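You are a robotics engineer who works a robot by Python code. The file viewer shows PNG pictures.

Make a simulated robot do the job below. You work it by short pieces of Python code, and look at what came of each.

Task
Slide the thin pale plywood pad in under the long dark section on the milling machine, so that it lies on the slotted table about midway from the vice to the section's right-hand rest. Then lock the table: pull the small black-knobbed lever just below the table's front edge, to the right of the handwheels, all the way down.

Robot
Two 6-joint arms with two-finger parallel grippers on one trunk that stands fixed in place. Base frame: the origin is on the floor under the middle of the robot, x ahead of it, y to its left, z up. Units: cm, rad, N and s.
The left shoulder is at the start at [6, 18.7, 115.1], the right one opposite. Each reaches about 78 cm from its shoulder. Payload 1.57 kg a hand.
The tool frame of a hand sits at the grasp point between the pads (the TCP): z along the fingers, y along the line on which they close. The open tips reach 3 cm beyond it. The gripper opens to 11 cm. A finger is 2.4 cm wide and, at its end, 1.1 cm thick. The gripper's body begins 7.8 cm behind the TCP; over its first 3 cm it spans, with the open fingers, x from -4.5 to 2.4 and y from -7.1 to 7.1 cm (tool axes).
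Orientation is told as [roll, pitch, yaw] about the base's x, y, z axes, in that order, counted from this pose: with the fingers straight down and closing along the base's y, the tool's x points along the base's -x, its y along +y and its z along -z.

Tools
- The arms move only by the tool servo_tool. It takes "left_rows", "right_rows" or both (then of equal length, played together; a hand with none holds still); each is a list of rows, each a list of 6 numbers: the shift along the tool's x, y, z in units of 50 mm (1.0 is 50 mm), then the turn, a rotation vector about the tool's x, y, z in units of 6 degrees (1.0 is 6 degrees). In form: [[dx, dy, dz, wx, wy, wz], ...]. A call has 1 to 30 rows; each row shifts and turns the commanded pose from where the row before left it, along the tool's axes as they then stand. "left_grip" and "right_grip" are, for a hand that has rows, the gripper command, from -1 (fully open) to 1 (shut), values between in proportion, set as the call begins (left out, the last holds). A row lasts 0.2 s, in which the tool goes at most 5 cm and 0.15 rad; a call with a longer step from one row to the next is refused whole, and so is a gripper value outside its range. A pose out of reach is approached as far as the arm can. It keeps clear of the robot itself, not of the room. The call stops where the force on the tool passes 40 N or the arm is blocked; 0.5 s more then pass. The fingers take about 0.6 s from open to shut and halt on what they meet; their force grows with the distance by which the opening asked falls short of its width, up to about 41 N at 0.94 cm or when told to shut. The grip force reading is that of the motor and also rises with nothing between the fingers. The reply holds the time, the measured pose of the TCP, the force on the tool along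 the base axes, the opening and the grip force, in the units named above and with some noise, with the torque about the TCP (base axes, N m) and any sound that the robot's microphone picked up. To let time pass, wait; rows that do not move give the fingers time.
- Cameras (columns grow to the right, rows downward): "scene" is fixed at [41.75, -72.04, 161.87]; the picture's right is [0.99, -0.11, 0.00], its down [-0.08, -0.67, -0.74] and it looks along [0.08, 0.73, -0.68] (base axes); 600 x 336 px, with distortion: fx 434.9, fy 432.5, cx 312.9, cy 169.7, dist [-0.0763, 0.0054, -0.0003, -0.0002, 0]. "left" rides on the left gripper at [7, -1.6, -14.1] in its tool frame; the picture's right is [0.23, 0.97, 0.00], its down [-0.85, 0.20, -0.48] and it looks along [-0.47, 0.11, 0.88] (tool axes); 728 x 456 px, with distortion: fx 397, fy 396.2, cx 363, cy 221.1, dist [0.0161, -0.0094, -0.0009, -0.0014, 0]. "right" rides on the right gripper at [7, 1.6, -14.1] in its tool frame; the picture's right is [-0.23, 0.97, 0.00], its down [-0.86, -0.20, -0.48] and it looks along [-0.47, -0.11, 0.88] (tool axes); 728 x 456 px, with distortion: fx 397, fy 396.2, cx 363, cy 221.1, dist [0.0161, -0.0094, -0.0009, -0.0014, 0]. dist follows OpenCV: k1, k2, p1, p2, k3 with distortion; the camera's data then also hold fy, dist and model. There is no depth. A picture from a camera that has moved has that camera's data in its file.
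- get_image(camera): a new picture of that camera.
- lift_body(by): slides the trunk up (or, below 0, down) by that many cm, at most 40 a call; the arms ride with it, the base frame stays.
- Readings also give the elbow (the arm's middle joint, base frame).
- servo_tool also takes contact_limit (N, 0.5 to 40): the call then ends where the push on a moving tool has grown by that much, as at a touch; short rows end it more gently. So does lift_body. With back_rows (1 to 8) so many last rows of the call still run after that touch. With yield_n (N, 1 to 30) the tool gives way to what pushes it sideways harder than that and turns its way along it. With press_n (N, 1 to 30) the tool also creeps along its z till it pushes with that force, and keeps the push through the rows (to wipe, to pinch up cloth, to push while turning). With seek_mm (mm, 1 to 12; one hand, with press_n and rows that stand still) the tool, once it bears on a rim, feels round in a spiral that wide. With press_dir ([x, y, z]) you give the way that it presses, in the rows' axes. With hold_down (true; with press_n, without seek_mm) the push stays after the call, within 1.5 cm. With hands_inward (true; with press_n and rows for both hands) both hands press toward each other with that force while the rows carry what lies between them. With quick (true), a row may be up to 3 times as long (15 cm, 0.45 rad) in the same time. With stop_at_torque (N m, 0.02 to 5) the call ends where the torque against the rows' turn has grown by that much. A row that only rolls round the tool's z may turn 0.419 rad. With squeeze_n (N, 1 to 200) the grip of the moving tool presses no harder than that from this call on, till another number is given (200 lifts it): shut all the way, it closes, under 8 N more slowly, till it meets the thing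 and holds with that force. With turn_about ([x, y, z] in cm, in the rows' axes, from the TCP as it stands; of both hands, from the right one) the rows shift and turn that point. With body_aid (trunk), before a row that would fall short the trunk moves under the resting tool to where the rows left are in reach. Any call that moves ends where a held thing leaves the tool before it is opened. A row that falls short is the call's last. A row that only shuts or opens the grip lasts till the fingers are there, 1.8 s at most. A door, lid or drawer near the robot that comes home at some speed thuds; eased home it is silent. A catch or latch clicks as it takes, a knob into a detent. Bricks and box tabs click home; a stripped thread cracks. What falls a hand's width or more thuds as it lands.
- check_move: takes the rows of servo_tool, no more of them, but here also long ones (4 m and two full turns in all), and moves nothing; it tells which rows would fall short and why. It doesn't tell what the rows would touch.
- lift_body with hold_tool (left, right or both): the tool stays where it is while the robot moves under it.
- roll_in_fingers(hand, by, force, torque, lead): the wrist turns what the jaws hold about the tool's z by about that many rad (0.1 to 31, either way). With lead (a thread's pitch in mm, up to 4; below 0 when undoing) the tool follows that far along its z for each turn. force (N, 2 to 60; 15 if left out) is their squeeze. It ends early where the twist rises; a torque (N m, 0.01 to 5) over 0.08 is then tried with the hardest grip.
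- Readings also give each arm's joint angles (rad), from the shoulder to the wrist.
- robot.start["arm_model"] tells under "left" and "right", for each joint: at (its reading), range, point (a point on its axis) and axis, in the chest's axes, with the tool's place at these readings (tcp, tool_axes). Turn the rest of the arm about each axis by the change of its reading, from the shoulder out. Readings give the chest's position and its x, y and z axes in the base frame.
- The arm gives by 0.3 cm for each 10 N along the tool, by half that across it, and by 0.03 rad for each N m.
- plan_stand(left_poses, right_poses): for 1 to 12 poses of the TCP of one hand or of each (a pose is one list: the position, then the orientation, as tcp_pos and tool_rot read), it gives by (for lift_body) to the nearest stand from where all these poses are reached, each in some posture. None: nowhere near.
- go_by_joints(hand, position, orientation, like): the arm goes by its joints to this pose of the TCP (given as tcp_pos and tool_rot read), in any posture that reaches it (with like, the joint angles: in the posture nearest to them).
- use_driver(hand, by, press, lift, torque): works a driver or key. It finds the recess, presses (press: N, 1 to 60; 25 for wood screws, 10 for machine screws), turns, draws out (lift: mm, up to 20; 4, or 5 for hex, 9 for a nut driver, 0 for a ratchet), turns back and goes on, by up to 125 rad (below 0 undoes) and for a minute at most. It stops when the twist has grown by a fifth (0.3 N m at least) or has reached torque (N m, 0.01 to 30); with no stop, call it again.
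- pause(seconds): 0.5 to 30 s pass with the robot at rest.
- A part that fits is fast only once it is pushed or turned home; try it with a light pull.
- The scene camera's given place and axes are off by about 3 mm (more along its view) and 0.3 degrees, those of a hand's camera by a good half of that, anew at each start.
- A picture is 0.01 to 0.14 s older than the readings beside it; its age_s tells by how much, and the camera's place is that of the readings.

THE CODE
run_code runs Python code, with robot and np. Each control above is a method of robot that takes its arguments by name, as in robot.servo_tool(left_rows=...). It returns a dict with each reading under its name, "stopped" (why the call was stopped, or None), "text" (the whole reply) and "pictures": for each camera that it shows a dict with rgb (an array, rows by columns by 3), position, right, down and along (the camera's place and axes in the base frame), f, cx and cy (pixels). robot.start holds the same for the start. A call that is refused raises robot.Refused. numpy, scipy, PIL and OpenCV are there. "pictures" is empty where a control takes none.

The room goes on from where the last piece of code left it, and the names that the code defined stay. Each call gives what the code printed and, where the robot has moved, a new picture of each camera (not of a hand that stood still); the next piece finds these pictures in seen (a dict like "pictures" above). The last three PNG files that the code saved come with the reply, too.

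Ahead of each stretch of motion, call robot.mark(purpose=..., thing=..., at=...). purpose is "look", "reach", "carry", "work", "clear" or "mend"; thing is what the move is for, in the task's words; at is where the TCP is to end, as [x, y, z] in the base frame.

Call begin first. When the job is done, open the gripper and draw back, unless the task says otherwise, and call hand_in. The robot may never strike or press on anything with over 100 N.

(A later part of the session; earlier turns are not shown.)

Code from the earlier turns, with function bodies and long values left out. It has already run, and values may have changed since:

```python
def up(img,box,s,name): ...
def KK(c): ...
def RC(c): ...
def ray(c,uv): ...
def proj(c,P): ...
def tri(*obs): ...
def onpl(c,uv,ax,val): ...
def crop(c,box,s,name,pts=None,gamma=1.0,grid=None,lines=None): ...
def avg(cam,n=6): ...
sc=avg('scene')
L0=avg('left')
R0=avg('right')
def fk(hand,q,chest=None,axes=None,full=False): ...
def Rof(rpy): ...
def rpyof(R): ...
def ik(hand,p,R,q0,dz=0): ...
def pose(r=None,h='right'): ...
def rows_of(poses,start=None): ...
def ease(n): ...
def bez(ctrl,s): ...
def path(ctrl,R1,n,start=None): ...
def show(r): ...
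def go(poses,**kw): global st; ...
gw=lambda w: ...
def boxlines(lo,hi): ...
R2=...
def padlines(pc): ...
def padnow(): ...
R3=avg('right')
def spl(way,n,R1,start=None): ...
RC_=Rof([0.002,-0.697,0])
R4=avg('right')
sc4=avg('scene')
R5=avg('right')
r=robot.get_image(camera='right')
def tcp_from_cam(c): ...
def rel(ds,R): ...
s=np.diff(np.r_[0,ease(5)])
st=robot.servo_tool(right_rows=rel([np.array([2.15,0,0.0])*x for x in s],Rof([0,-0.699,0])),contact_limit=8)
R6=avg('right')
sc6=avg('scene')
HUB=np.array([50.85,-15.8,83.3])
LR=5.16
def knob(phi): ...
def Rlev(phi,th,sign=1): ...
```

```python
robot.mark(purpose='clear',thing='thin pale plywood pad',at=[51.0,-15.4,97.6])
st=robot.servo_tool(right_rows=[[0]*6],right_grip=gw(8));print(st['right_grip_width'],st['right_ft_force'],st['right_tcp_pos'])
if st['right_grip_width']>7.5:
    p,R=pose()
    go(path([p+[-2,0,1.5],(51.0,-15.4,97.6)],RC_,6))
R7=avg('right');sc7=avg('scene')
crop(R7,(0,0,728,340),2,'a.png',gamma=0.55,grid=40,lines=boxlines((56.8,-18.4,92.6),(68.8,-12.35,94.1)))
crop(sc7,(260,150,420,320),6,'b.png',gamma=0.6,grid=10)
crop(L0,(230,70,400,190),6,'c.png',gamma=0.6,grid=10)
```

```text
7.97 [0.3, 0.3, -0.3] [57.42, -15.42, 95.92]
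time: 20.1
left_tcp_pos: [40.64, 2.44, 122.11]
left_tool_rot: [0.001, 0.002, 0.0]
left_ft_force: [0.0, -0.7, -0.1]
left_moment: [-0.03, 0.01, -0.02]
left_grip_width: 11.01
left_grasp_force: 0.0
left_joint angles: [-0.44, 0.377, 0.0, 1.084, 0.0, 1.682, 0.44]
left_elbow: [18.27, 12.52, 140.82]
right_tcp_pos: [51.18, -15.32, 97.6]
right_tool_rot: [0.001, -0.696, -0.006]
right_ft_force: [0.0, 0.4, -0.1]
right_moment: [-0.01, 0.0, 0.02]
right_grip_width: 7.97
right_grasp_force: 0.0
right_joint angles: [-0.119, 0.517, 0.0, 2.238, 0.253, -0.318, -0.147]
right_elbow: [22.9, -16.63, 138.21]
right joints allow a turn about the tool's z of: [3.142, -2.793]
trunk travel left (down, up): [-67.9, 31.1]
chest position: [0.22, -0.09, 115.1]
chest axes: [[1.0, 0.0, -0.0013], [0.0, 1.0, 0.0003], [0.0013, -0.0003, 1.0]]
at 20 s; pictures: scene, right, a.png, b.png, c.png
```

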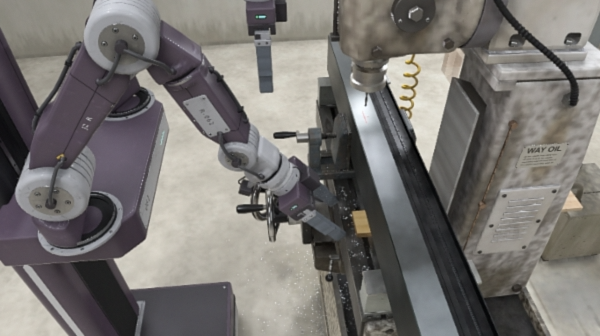

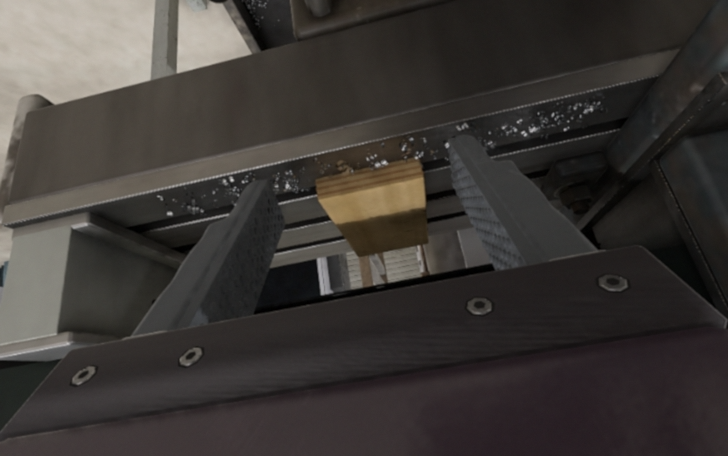

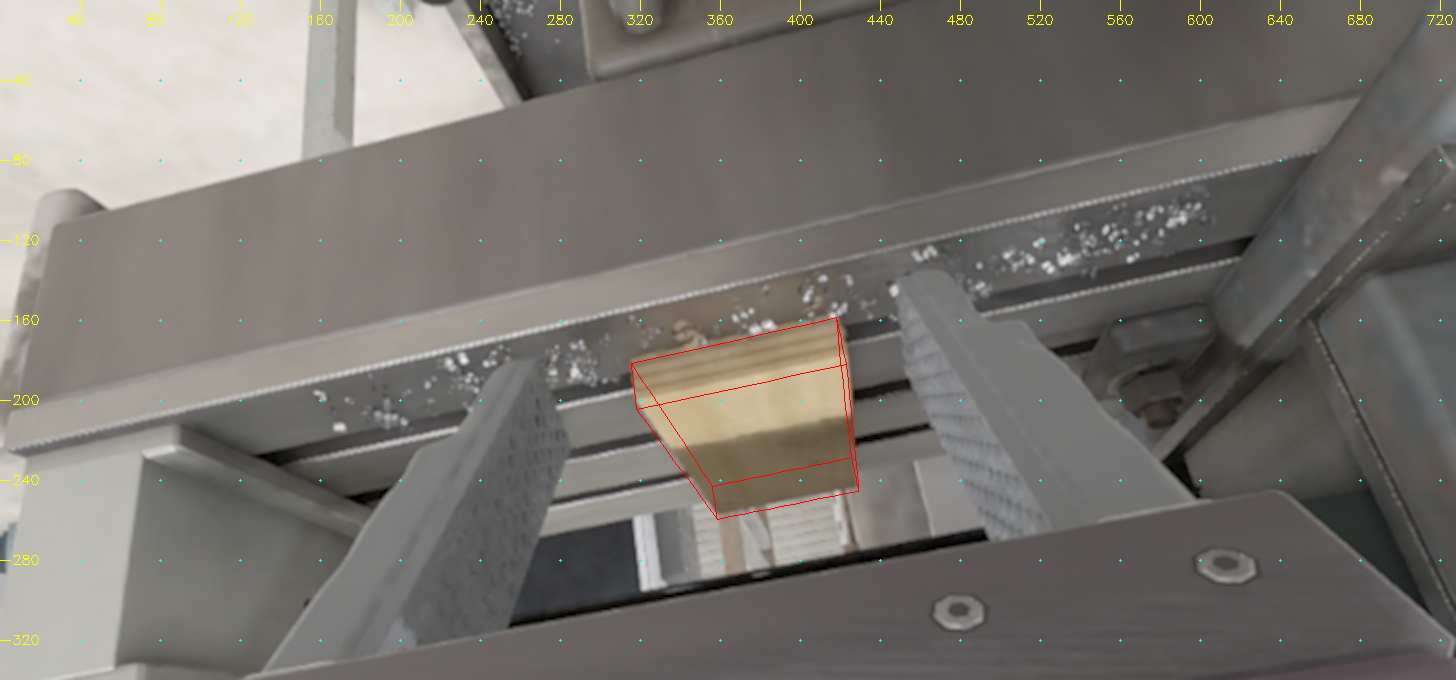

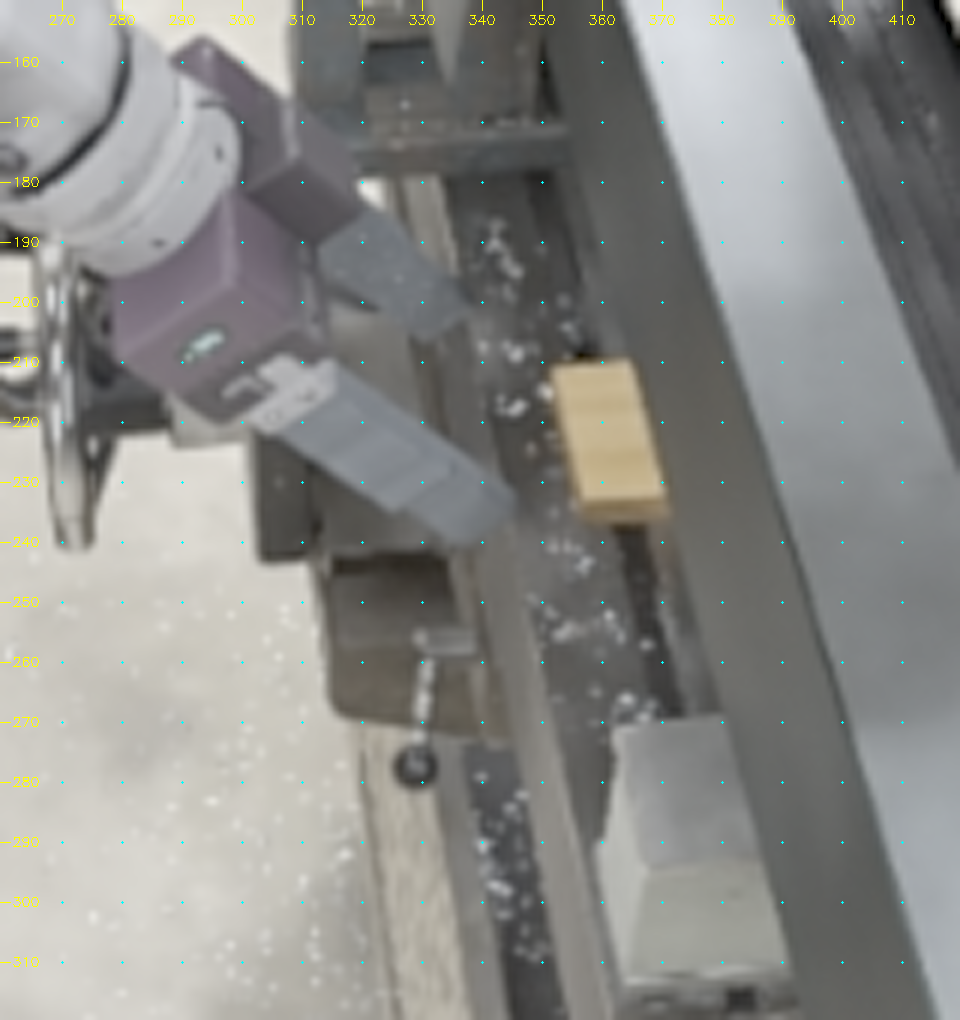

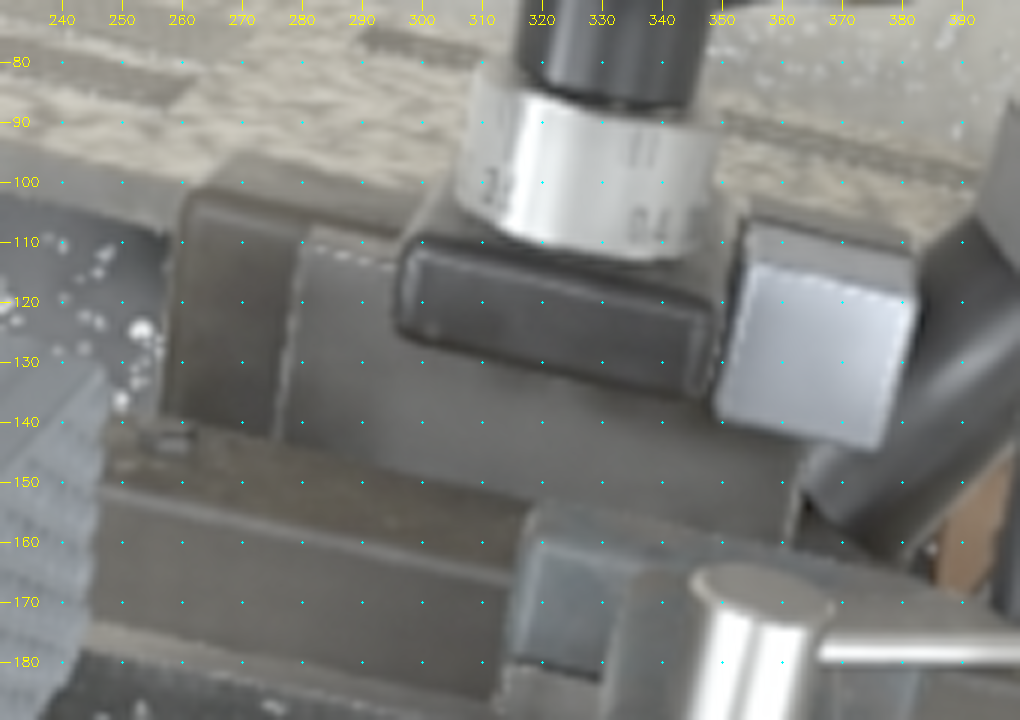

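```python
print('knee corner',tri((sc,(315,257)),(L0,(261,103))),'way',tri((sc,(314.5,242)),(L0,(280,110.5))))
print('saddle corner',tri((R4,(323,102)),(R7,(295,38)),(sc,(338.5,260))),'hub base',tri((R4,(343.5,77)),(sc4,(338.5,256))))
THL=np.radians(35);DEP=2.15
RL0=Rlev(np.radians(3),THL);K0=np.array([50.85,-20.95,83.05])
PREL=K0-(DEP+4)*RL0[:,2]
pp=path([(46,-17,97.5),(45,-20.95,93),PREL],RL0,16)
q=st['right_joint angles']
for p,R in pp:
    q,e=ik('right',p,R,q)
    tips=np.array([p+R@[a,b,c] for a in(-1.2,1.2) for b,c in[(2.7,3),(-2.7,3),(3.5,0),(-3.5,0),(7,-7.8),(-7,-7.8)]])
    print(p,q,tips[tips[:,0].argmax()])
rw=np.array(rows_of(pp));print(np.linalg.norm(rw[:,3:],axis=1).max()*np.radians(6))
print(robot.check_move(right_rows=rows_of(pp))['text'])
```

```text
knee corner (array([ 49.26, -10.75,  76.97]), array([0., 0.])) way (array([49.38, -7.66, 78.7 ]), array([0.13, 0.13]))
saddle corner (array([ 53.47, -17.86,  84.94]), array([0.08, 0.1 , 0.02])) hub base (array([ 53.65, -16.01,  83.34]), array([0.33, 0.33]))
[ 51.03 -15.37  97.6 ] [-0.12  0.52  0.    2.23  0.25 -0.31 -0.16] [ 53.89 -18.07  96.08]
[ 50.61 -15.52  97.57] [-0.11  0.51  0.    2.25  0.23 -0.32 -0.18] [ 53.54 -18.16  96.11]
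[ 49.96 -15.79  97.48] [-0.1   0.5   0.    2.28  0.19 -0.33 -0.22] [ 53.02 -18.33  96.12]
[ 49.17 -16.18  97.29] [-0.09  0.49  0.    2.31  0.15 -0.35 -0.27] [ 52.4  -18.58  96.03]
[ 48.34 -16.71  96.93] [-0.07  0.49  0.    2.34  0.1  -0.37 -0.34] [ 51.75 -18.91  95.8 ]
[ 47.55 -17.34  96.37] [-0.04  0.49  0.    2.37  0.04 -0.4  -0.42] [ 51.15 -19.28  95.37]
[ 46.9  -18.05  95.6 ] [-0.02  0.51  0.    2.4  -0.01 -0.43 -0.53] [ 50.68 -19.68  94.72]
[ 46.44 -18.76  94.65] [ 0.01  0.54  0.    2.41 -0.05 -0.46 -0.65] [ 50.37 -20.06  93.86]
[ 46.19 -19.44  93.56] [ 0.04  0.58  0.    2.41 -0.08 -0.49 -0.78] [ 50.23 -20.37  92.83]
[ 46.15 -20.    92.4 ] [ 0.06  0.62  0.    2.4  -0.1  -0.51 -0.91] [ 50.26 -20.57  91.7 ]
[ 46.28 -20.43  91.26] [ 0.07  0.66  0.    2.38 -0.11 -0.53 -1.03] [ 50.42 -20.66  90.56]
[ 46.52 -20.72  90.21] [ 0.08  0.7   0.    2.35 -0.11 -0.54 -1.14] [ 50.67 -20.64  89.49]
[ 46.81 -20.87  89.32] [ 0.08  0.74  0.    2.33 -0.1  -0.55 -1.24] [ 50.94 -20.55  88.57]
[ 47.07 -20.93  88.65] [ 0.08  0.77  0.    2.31 -0.09 -0.55 -1.31] [ 51.18 -20.44  87.87]
[ 47.26 -20.95  88.23] [ 0.08  0.78  0.    2.3  -0.09 -0.55 -1.35] [ 51.35 -20.34  87.43]
[ 47.32 -20.95  88.09] [ 0.08  0.79  0.    2.29 -0.09 -0.55 -1.36] [ 51.41 -20.31  87.28]
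0.1344273617221098
every row is in reach
at 20 s; pictures: scene
```

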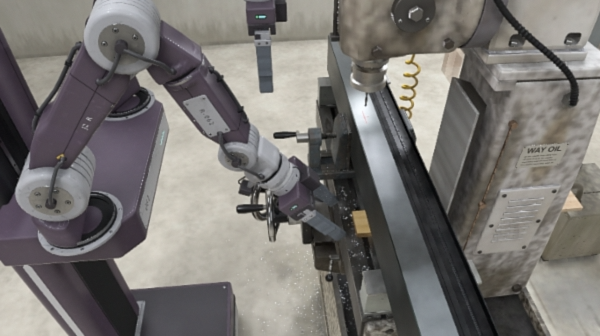

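```python
robot.mark(purpose='reach',thing='small black-knobbed lever',at=[float(x) for x in K0-DEP*RL0[:,2]])
go(pp,right_grip=gw(3.0))
R8=avg('right');sc8=avg('scene');L8=avg('left')
crop(R8,(220,30,560,300),4,'a.png',gamma=0.55,grid=20,pts=[K0,(51.61,-15.84,83.36)])
crop(sc8,(260,200,380,310),8,'b.png',gamma=0.6,grid=10,pts=[K0])
crop(L8,(100,30,300,180),5,'c.png',gamma=0.6,grid=10,pts=[K0])
```

```text
time: 23.7
left_tcp_pos: [40.59, 2.43, 122.13]
left_tool_rot: [0.001, 0.002, 0.0]
left_ft_force: [0.4, -0.3, -0.6]
left_moment: [0.0, 0.02, 0.02]
left_grip_width: 11.01
left_grasp_force: 0.1
left_joint angles: [-0.442, 0.374, 0.0, 1.087, 0.0, 1.681, 0.44]
left_elbow: [18.34, 12.93, 140.6]
right_tcp_pos: [47.32, -20.89, 87.96]
right_tool_rot: [-0.599, -0.117, 1.415]
right_ft_force: [-0.2, -0.2, 1.1]
right_moment: [-0.02, -0.01, -0.01]
right_grip_width: 2.94
right_grasp_force: 0.0
right_joint angles: [0.082, 0.789, 0.0, 2.297, -0.099, -0.557, -1.358]
right_elbow: [28.61, -20.69, 132.83]
right joints allow a turn about the tool's z of: [4.363, -1.571]
trunk travel left (down, up): [-67.9, 31.1]
chest position: [0.22, -0.11, 115.1]
chest axes: [[1.0, 0.0, -0.0013], [0.0, 1.0, 0.0005], [0.0013, -0.0005, 1.0]]
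at 24 s; pictures: scene, right, a.png, b.png, c.png
```

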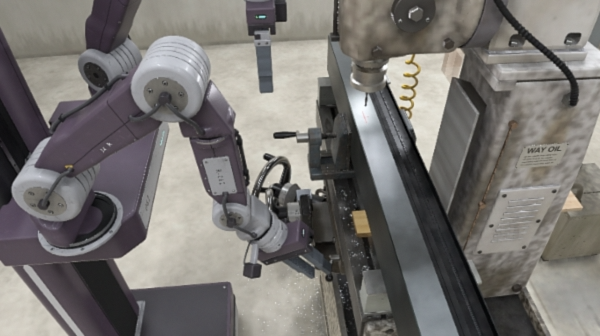

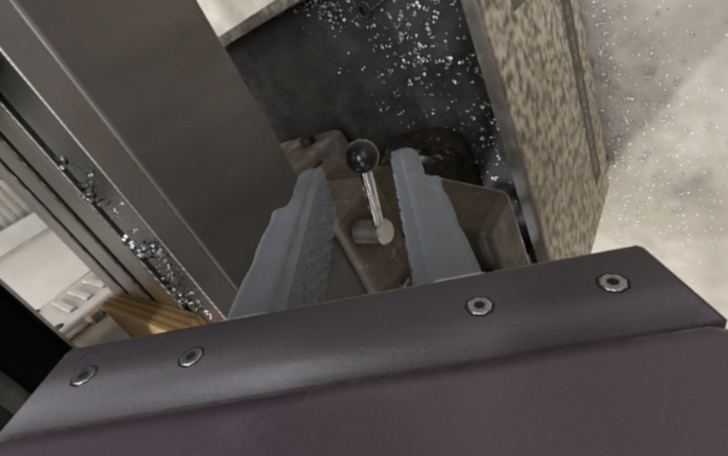

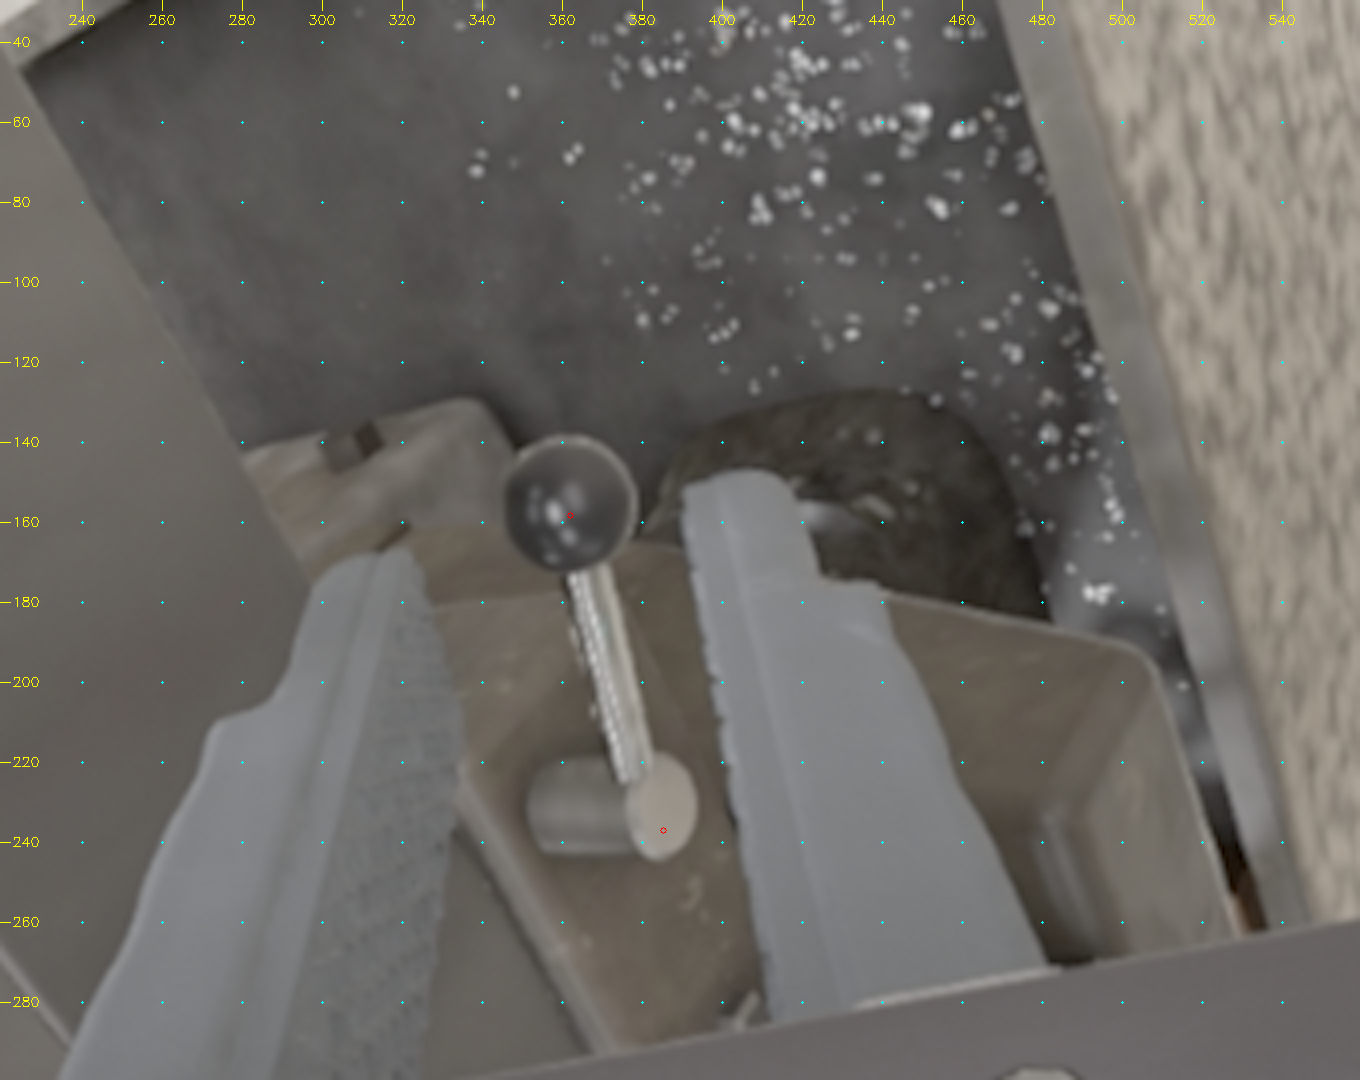

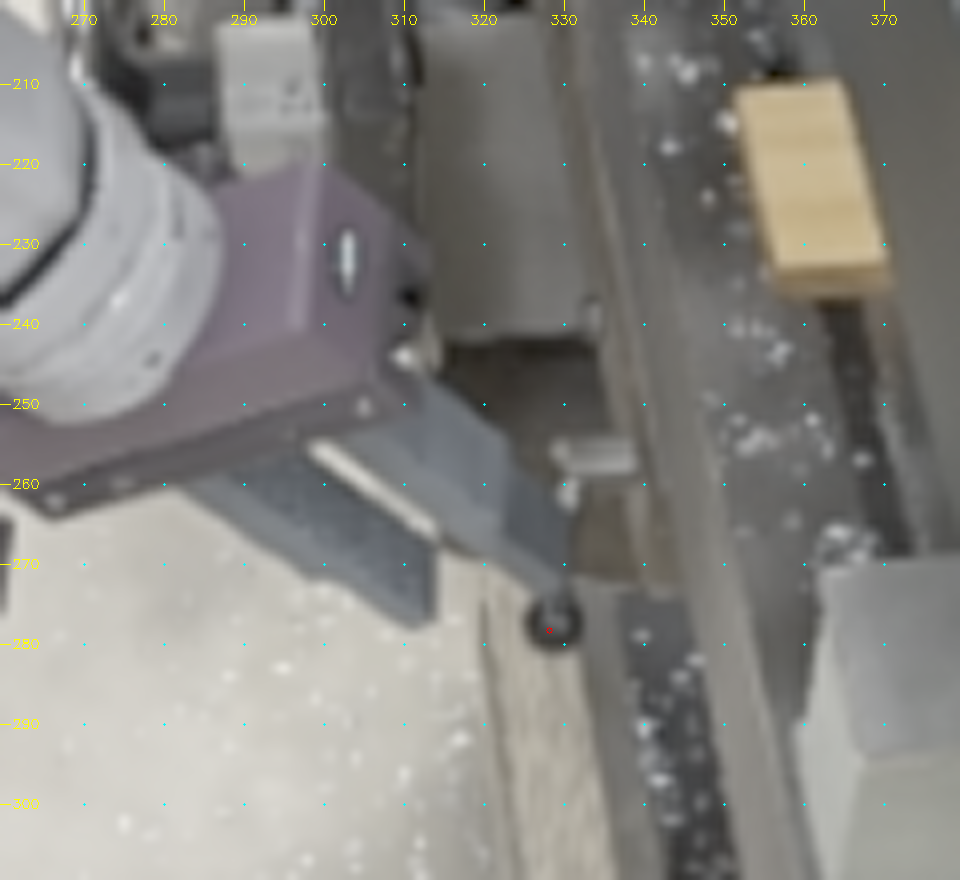

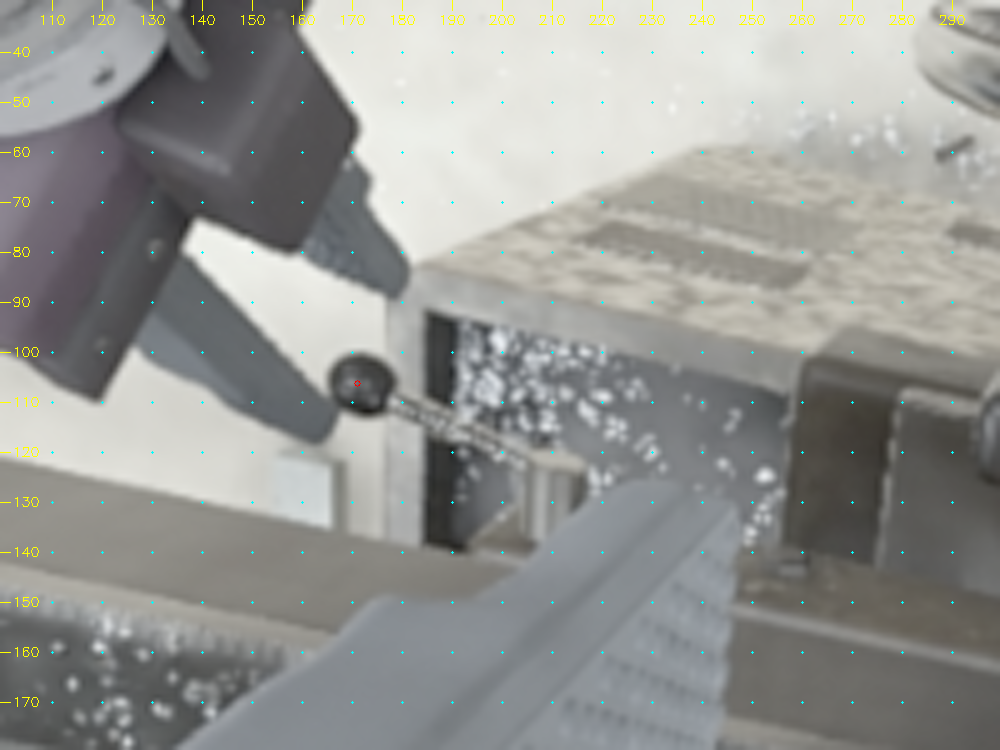

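```python
ok={'R8':(R8,(362.3,155.3)),'R4':(R4,(260.5,64.2)),'sc':(sc4,(328.8,277.3)),'L':(L0,(172.5,106.7)),'R0':(R0,(471.3,164.5))}
oh={'R8':(R8,(385,231)),'R4':(R4,(338,57)),'sc':(sc4,(329.5,256.4)),'L':(L0,(211,121.7))}
for ks in (['R8','R4'],['R8','R4','sc'],['R8','L'],['R8','sc'],['R8','R4','sc','L'],['sc','L']):
    k,e=tri(*[ok[x] for x in ks]);h,e2=tri(*[oh[x] for x in ks]);print(ks,k,e,h,e2,'diff',k-h)
k,_=tri(*ok.values());print(k,'ball dia',33.5/397*np.linalg.norm(k-R8['position'])*0.985)
p,R=pose();print('knob in tool',R.T@(k-p))
```

```text
['R8', 'R4'] [ 50.59 -21.19  83.16] [0.04 0.04] [ 51.58 -16.16  83.16] [0.02 0.02] diff [-0.99 -5.02 -0.  ]
['R8', 'R4', 'sc'] [ 50.79 -21.07  83.13] [0.11 0.22 0.32] [ 51.69 -15.98  83.25] [0.19 0.25 0.43] diff [-0.91 -5.09 -0.12]
['R8', 'L'] [ 50.96 -20.96  82.73] [0.07 0.07] [ 51.79 -15.91  82.87] [0.09 0.09] diff [-0.83 -5.05 -0.15]
['R8', 'sc'] [ 50.96 -20.89  82.96] [0.19 0.19] [ 51.92 -15.66  83.  ] [0.29 0.29] diff [-0.96 -5.23 -0.03]
['R8', 'R4', 'sc', 'L'] [ 50.85 -20.98  83.  ] [0.11 0.29 0.29 0.17] [ 51.71 -15.91  83.16] [0.19 0.29 0.42 0.15] diff [-0.86 -5.08 -0.16]
['sc', 'L'] [ 50.9  -20.76  83.07] [0.11 0.11] [ 51.7  -15.67  83.41] [0.17 0.17] diff [-0.8  -5.09 -0.35]
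[ 50.85 -20.98  83.  ] ball dia 1.7712504767806692
knob in tool [ 0.13 -0.09  6.08]
at 24 s; pictures: none, as the robot has not moved
```

```python
K0=np.array([50.8,-21.05,83.02]);GL=K0-DEP*RL0[:,2]
robot.mark(purpose='reach',thing='small black-knobbed lever',at=[float(x) for x in GL])
r=go(path([GL],RL0,5),contact_limit=5)
if not r['stopped']:
    st=robot.servo_tool(right_rows=[[0]*6]*2,right_grip=1,squeeze_n=10);print(st['text'])
R9=avg('right');sc9=avg('scene');L9=avg('left')
crop(R9,(220,30,560,300),4,'a.png',gamma=0.55,grid=20,pts=[K0,(51.7,-16,83.05)])
crop(sc9,(260,200,380,310),8,'b.png',gamma=0.6,grid=10,pts=[K0])
crop(L9,(100,30,300,180),5,'c.png',gamma=0.6,grid=10,pts=[K0])
```

```text
time: 25.9
left_tcp_pos: [40.6, 2.41, 122.13]
left_tool_rot: [0.001, 0.002, 0.0]
left_ft_force: [-0.5, 0.2, 0.3]
left_moment: [0.02, 0.01, 0.0]
left_grip_width: 11.01
left_grasp_force: 0.0
left_joint angles: [-0.442, 0.374, 0.0, 1.087, 0.0, 1.681, 0.44]
left_elbow: [18.43, 13.24, 140.54]
right_tcp_pos: [49.5, -21.17, 84.86]
right_tool_rot: [-0.608, -0.12, 1.405]
right_ft_force: [0.1, -0.4, -0.8]
right_moment: [0.01, 0.01, 0.01]
right_grip_width: 2.94
right_grasp_force: 0.1
right_joint angles: [0.08, 0.923, 0.0, 2.169, -0.087, -0.571, -1.36]
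right_elbow: [30.5, -20.61, 129.6]
right joints allow a turn about the tool's z of: [4.363, -1.571]
trunk travel left (down, up): [-67.9, 31.1]
chest position: [0.23, -0.12, 115.1]
chest axes: [[1.0, 0.0, -0.0014], [0.0, 1.0, 0.0006], [0.0014, -0.0006, 1.0]]
time: 27.4
left_tcp_pos: [40.69, 2.25, 122.15]
left_tool_rot: [0.001, 0.002, -0.002]
left_ft_force: [0.5, -0.6, 0.4]
left_mean force: [0.24, -0.04, 0.18]
left_moment: [-0.02, 0.04, 0.01]
left_grip_width: 11.01
left_grasp_force: 0.1
left_joint angles: [-0.44, 0.375, 0.0, 1.086, 0.0, 1.682, 0.44]
left_elbow: [18.25, 12.88, 140.39]
right_tcp_pos: [49.47, -21.16, 84.86]
right_tool_rot: [-0.603, -0.112, 1.402]
right_ft_force: [-2.2, -1.5, 0.1]
right_mean force: [-0.54, -0.06, -0.01]
right_moment: [-0.05, -0.04, -0.03]
right_grip_width: 1.77
right_grasp_force: 11.8
right_joint angles: [0.075, 0.922, 0.0, 2.166, -0.075, -0.559, -1.367]
right_elbow: [30.77, -20.36, 129.88]
right joints allow a turn about the tool's z of: [4.363, -1.571]
trunk travel left (down, up): [-67.9, 31.1]
chest position: [0.19, -0.14, 115.1]
chest axes: [[1.0, -0.0001, -0.001], [0.0001, 1.0, 0.0008], [0.001, -0.0008, 1.0]]
at 27 s; pictures: scene, right, a.png, b.png, c.png
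```

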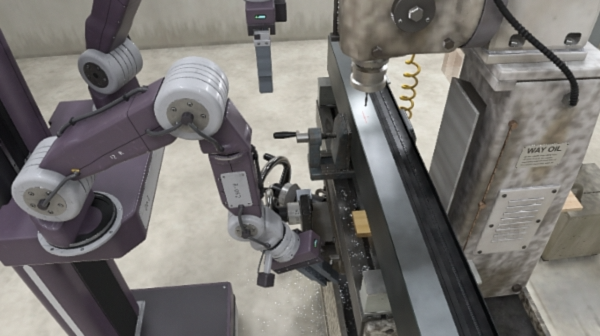

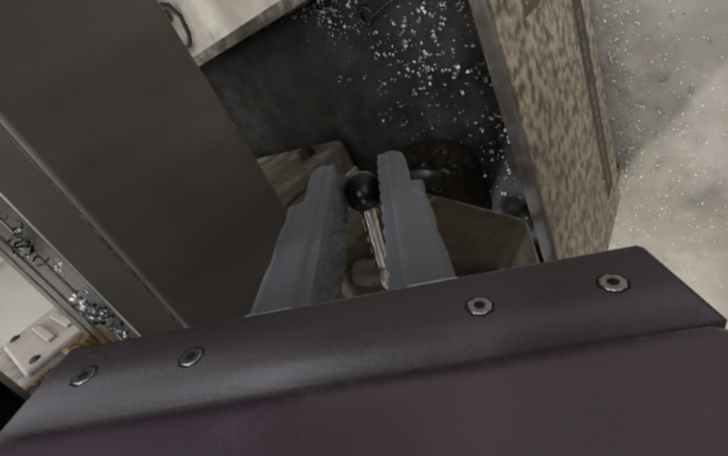

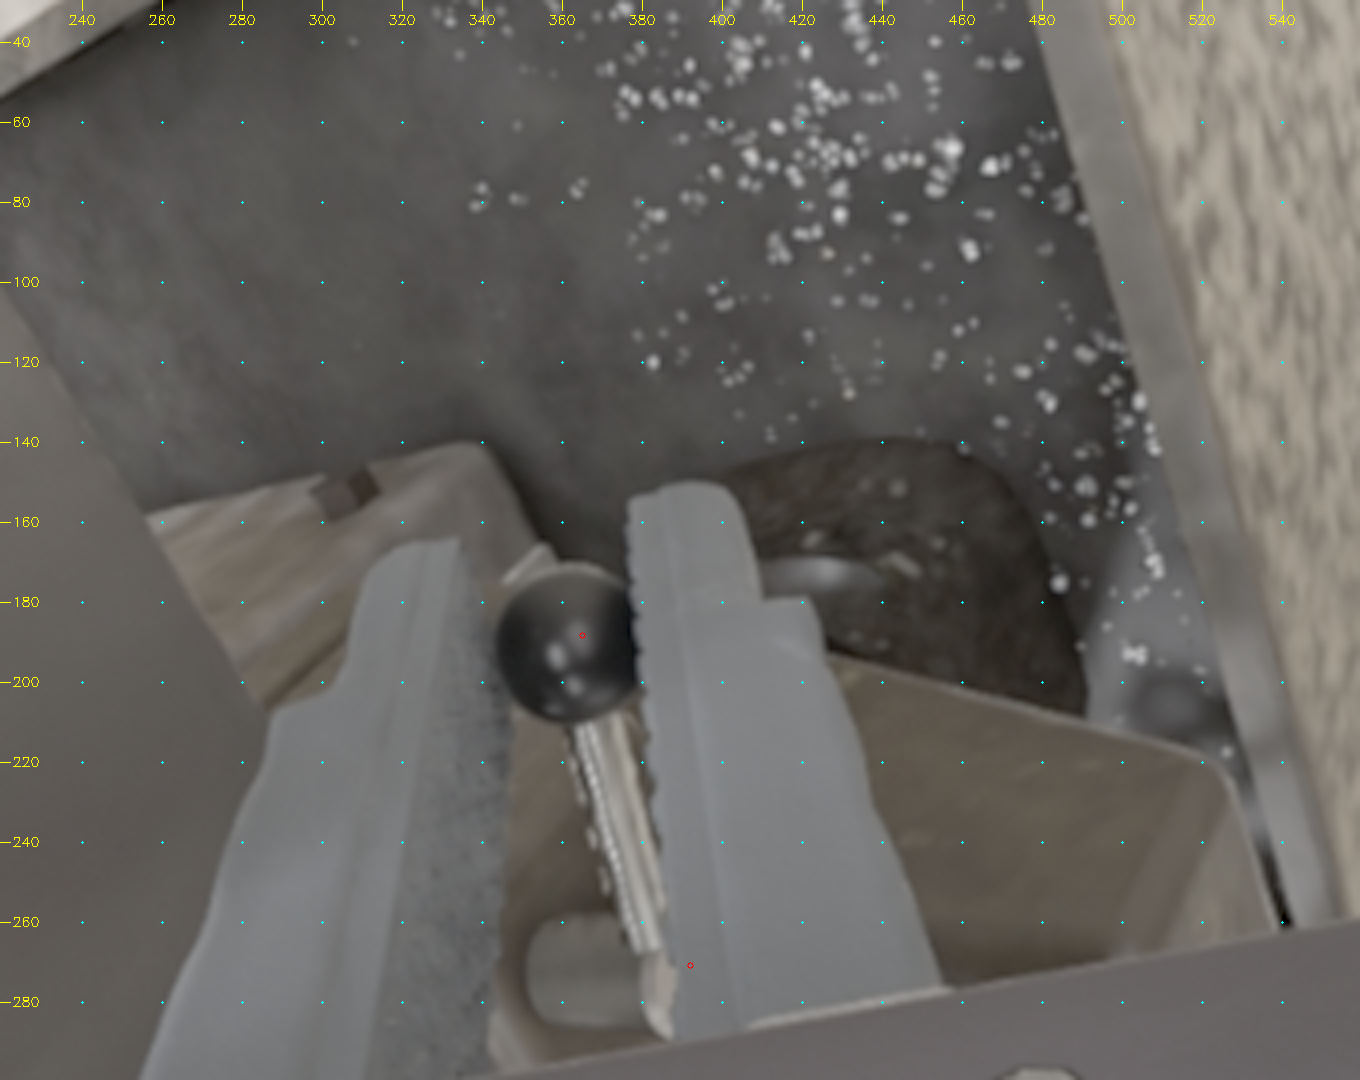

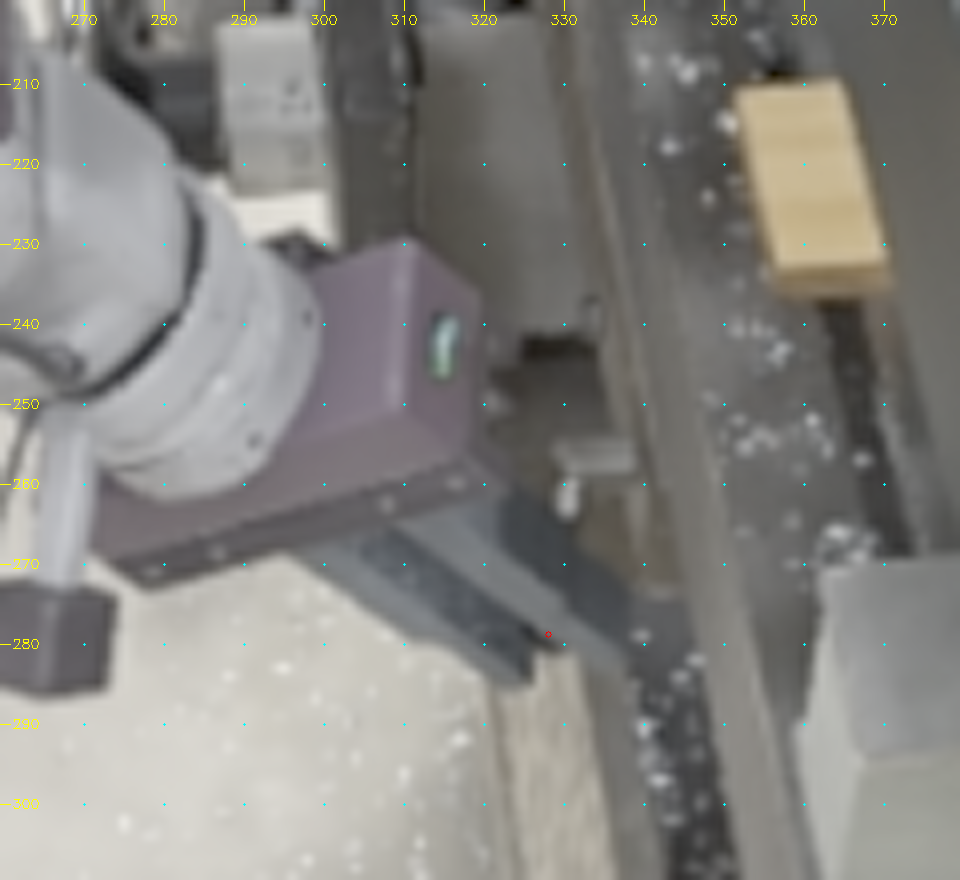

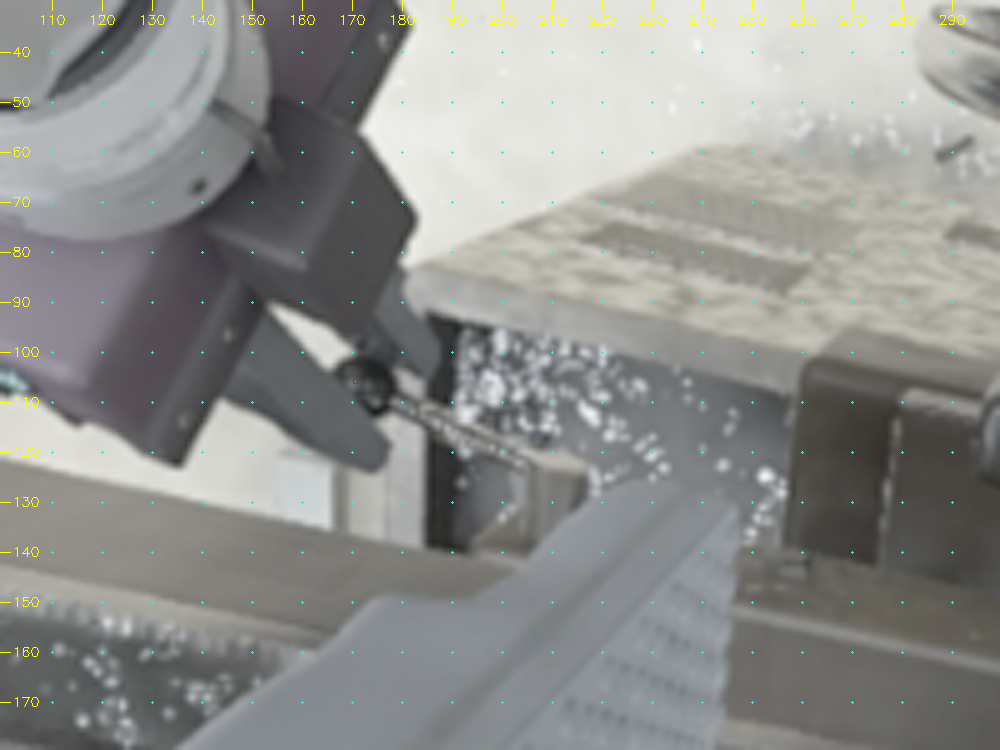

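```python
HUB=np.array([50.8,-16.0,83.02]);LR=5.05
def levpose(deg):
    ph=np.radians(deg);R=Rlev(np.radians(3+deg*87/90),THL);return knob(ph)-DEP*R[:,2],R
degs=[2,6,11,16,21,26,31,36,40,44,48]+list(np.arange(51,91,3))
robot.mark(purpose='work',thing='small black-knobbed lever',at=[float(x) for x in levpose(90)[0]])
st=robot.servo_tool(right_rows=rows_of([levpose(d) for d in degs],start=levpose(0)),contact_limit=10);print(st['text'])
def levang():
    p,R=pose();k=p+DEP*R[:,2]-HUB;return np.degrees(np.arctan2(-k[2],-k[1])),np.hypot(k[1],k[2]),k[0]
print(levang())
def looklev():
    global Rn,scn,Ln
    Rn=avg('right');scn=avg('scene');Ln=avg('left')
    pts=[knob(np.radians(a)) for a in (0,30,60,90)]
    crop(Rn,(220,30,560,300),4,'a.png',gamma=0.55,grid=20,pts=pts)
    crop(scn,(260,200,380,310),8,'b.png',gamma=0.6,grid=10,pts=pts)
    crop(Ln,(130,30,330,180),5,'c.png',gamma=0.6,grid=10,pts=pts)
looklev()
```

```text
time: 32.3
left_tcp_pos: [40.71, 2.27, 122.14]
left_tool_rot: [0.001, 0.002, 0.0]
left_ft_force: [0.0, -0.2, -0.3]
left_moment: [0.0, 0.01, 0.03]
left_grip_width: 11.01
left_grasp_force: 0.1
left_joint angles: [-0.44, 0.374, 0.0, 1.087, 0.0, 1.681, 0.44]
left_elbow: [18.46, 13.11, 140.34]
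right_tcp_pos: [49.64, -17.69, 80.08]
right_tool_rot: [-0.235, -0.579, 0.398]
right_ft_force: [-0.1, -3.2, 0.9]
right_moment: [-0.1, -0.06, -0.04]
right_grip_width: 1.77
right_grasp_force: 12.0
right_joint angles: [-0.047, 1.1, 0.0, 2.075, 0.063, -0.653, -0.342]
right_elbow: [32.81, -17.52, 125.25]
right joints allow a turn about the tool's z of: [3.316, -2.618]
trunk travel left (down, up): [-68.0, 31.0]
chest position: [0.2, -0.12, 115.07]
chest axes: [[1.0, 0.0001, -0.0014], [-0.0001, 1.0, 0.0011], [0.0014, -0.0011, 1.0]]
stopped in row 22 (right hand): the force on the tool changed by as much as was asked; the commanded pose now lies on the row's line, as far along as the tool got
(np.float64(69.98930377536978), np.float64(4.991449658486422), np.float64(0.08871550958612318))
at 32 s; pictures: scene, right, a.png, b.png, c.png
```

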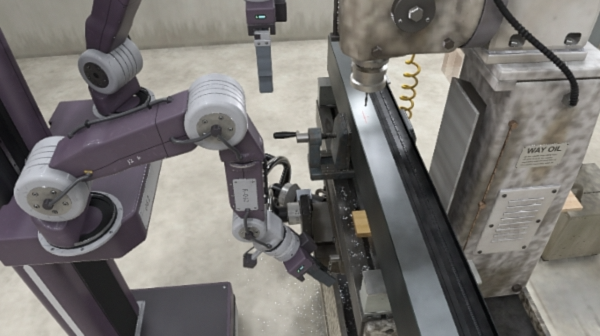

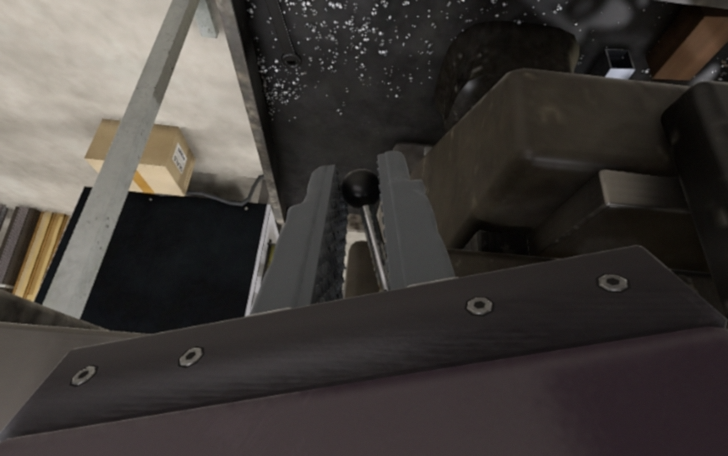

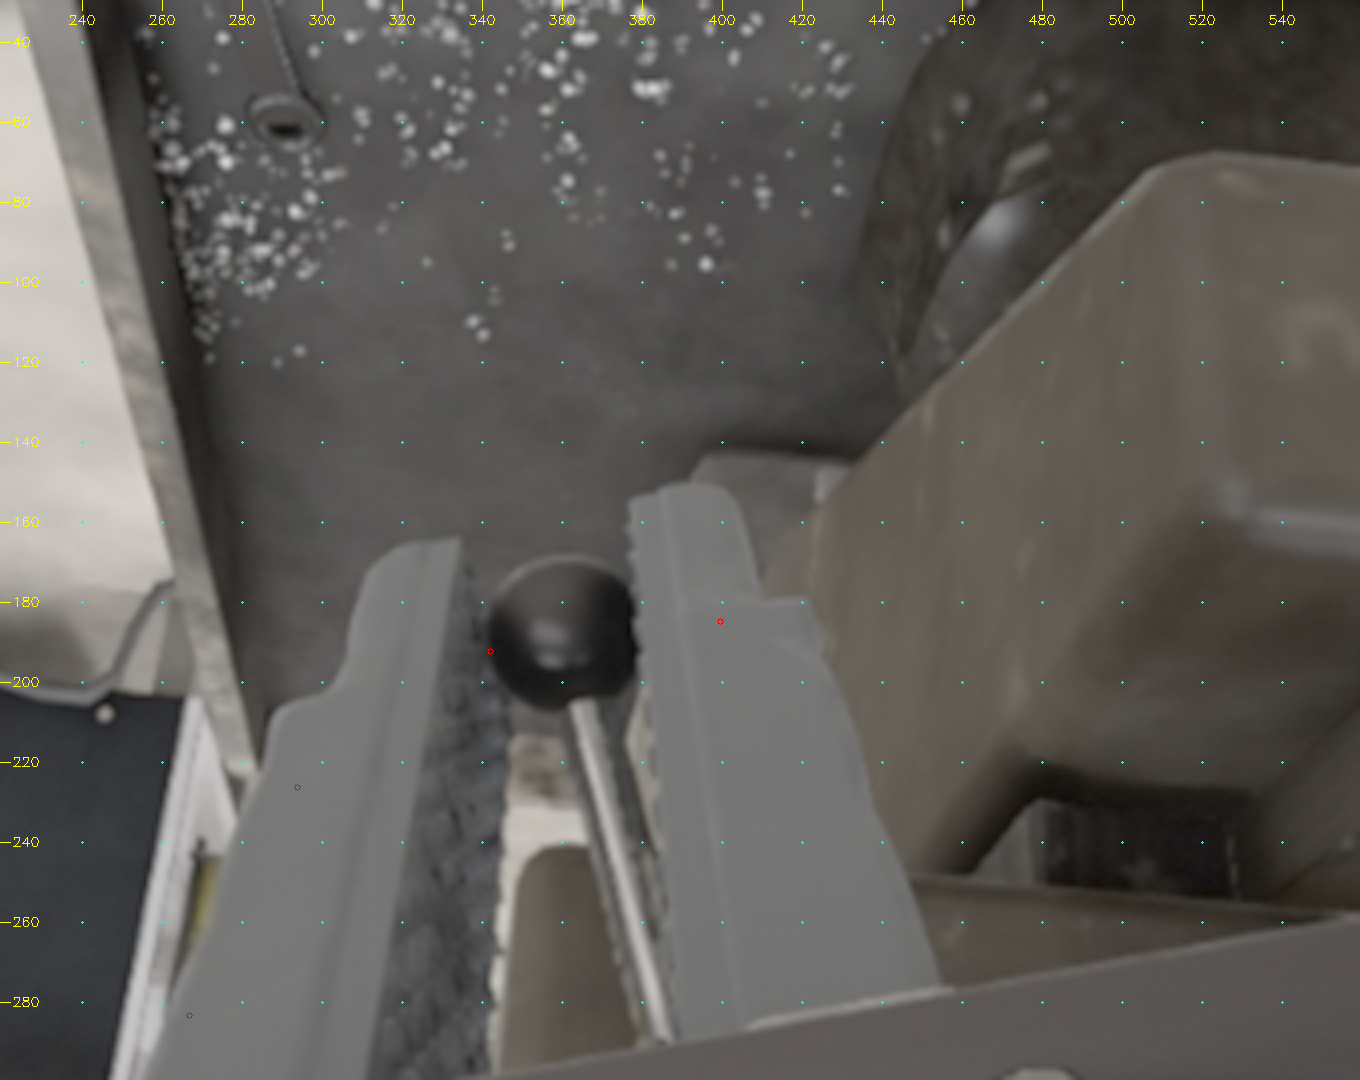

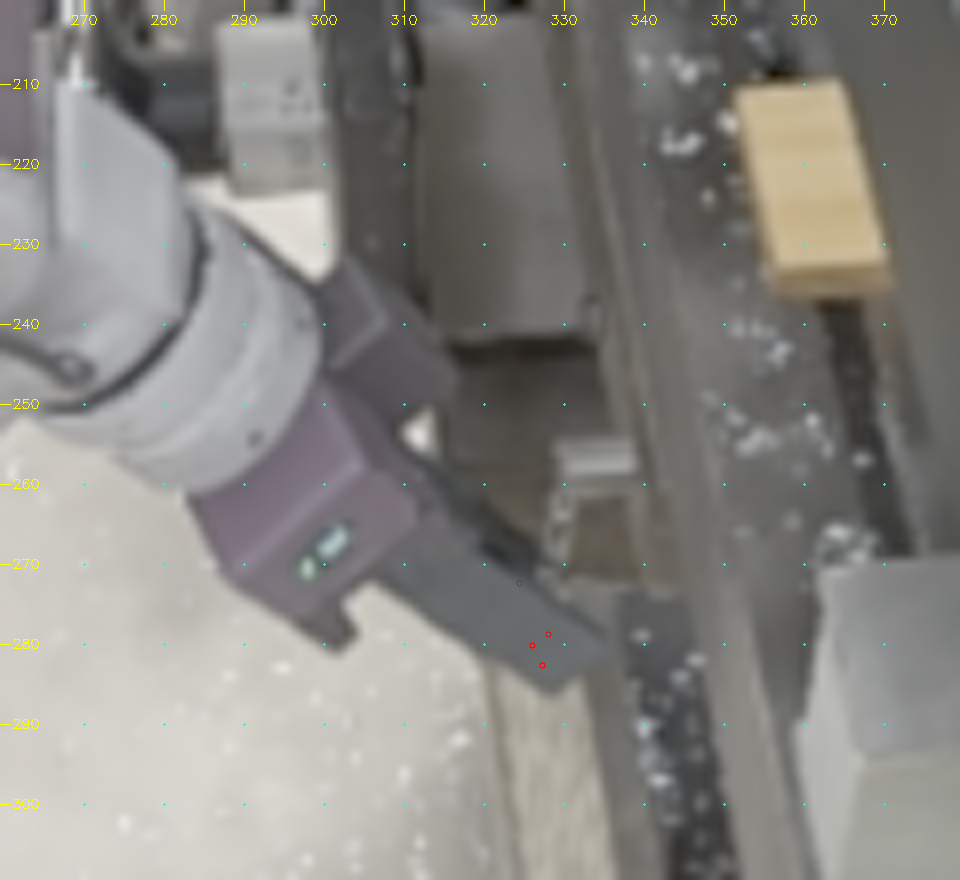

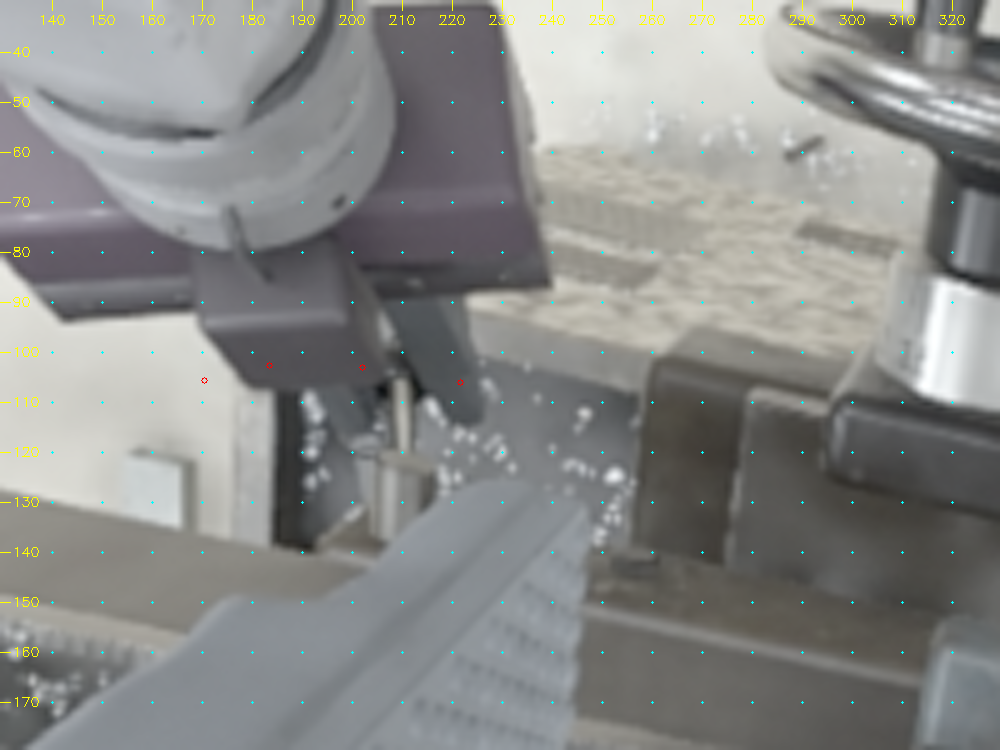

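```python
robot.mark(purpose='work',thing='small black-knobbed lever',at=[float(x) for x in levpose(72)[0]])
Lprev=Ln
degs=list(np.arange(71,83,1.0))
st=robot.servo_tool(right_rows=rows_of([levpose(d) for d in degs],start=levpose(70)),contact_limit=13);print(st['text'])
print(levang());looklev()
```

```text
time: 34.3
left_tcp_pos: [40.71, 2.28, 122.15]
left_tool_rot: [0.001, 0.002, 0.0]
left_ft_force: [0.7, 0.3, -0.3]
left_moment: [-0.03, 0.01, -0.04]
left_grip_width: 11.01
left_grasp_force: 0.0
left_joint angles: [-0.442, 0.374, 0.0, 1.087, 0.0, 1.682, 0.44]
left_elbow: [18.46, 13.11, 140.34]
right_tcp_pos: [49.76, -17.69, 80.15]
right_tool_rot: [-0.176, -0.604, 0.263]
right_ft_force: [0.6, -4.8, 1.0]
right_moment: [-0.15, -0.02, -0.02]
right_grip_width: 1.77
right_grasp_force: 12.0
right_joint angles: [-0.059, 1.101, 0.0, 2.075, 0.099, -0.66, -0.246]
right_elbow: [32.85, -17.08, 125.32]
right joints allow a turn about the tool's z of: [3.142, -2.618]
trunk travel left (down, up): [-68.0, 31.0]
chest position: [0.2, -0.1, 115.06]
chest axes: [[1.0, 0.0004, -0.0014], [-0.0004, 1.0, 0.0009], [0.0014, -0.0009, 1.0]]
stopped in row 8 (right hand): the force on the tool changed by as much as was asked; the commanded pose now lies on the row's line, as far along as the tool got
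(np.float64(69.32035623149422), np.float64(4.929900213809491), np.float64(0.2187365094766207))
at 34 s; pictures: scene, right, a.png, b.png, c.png
```

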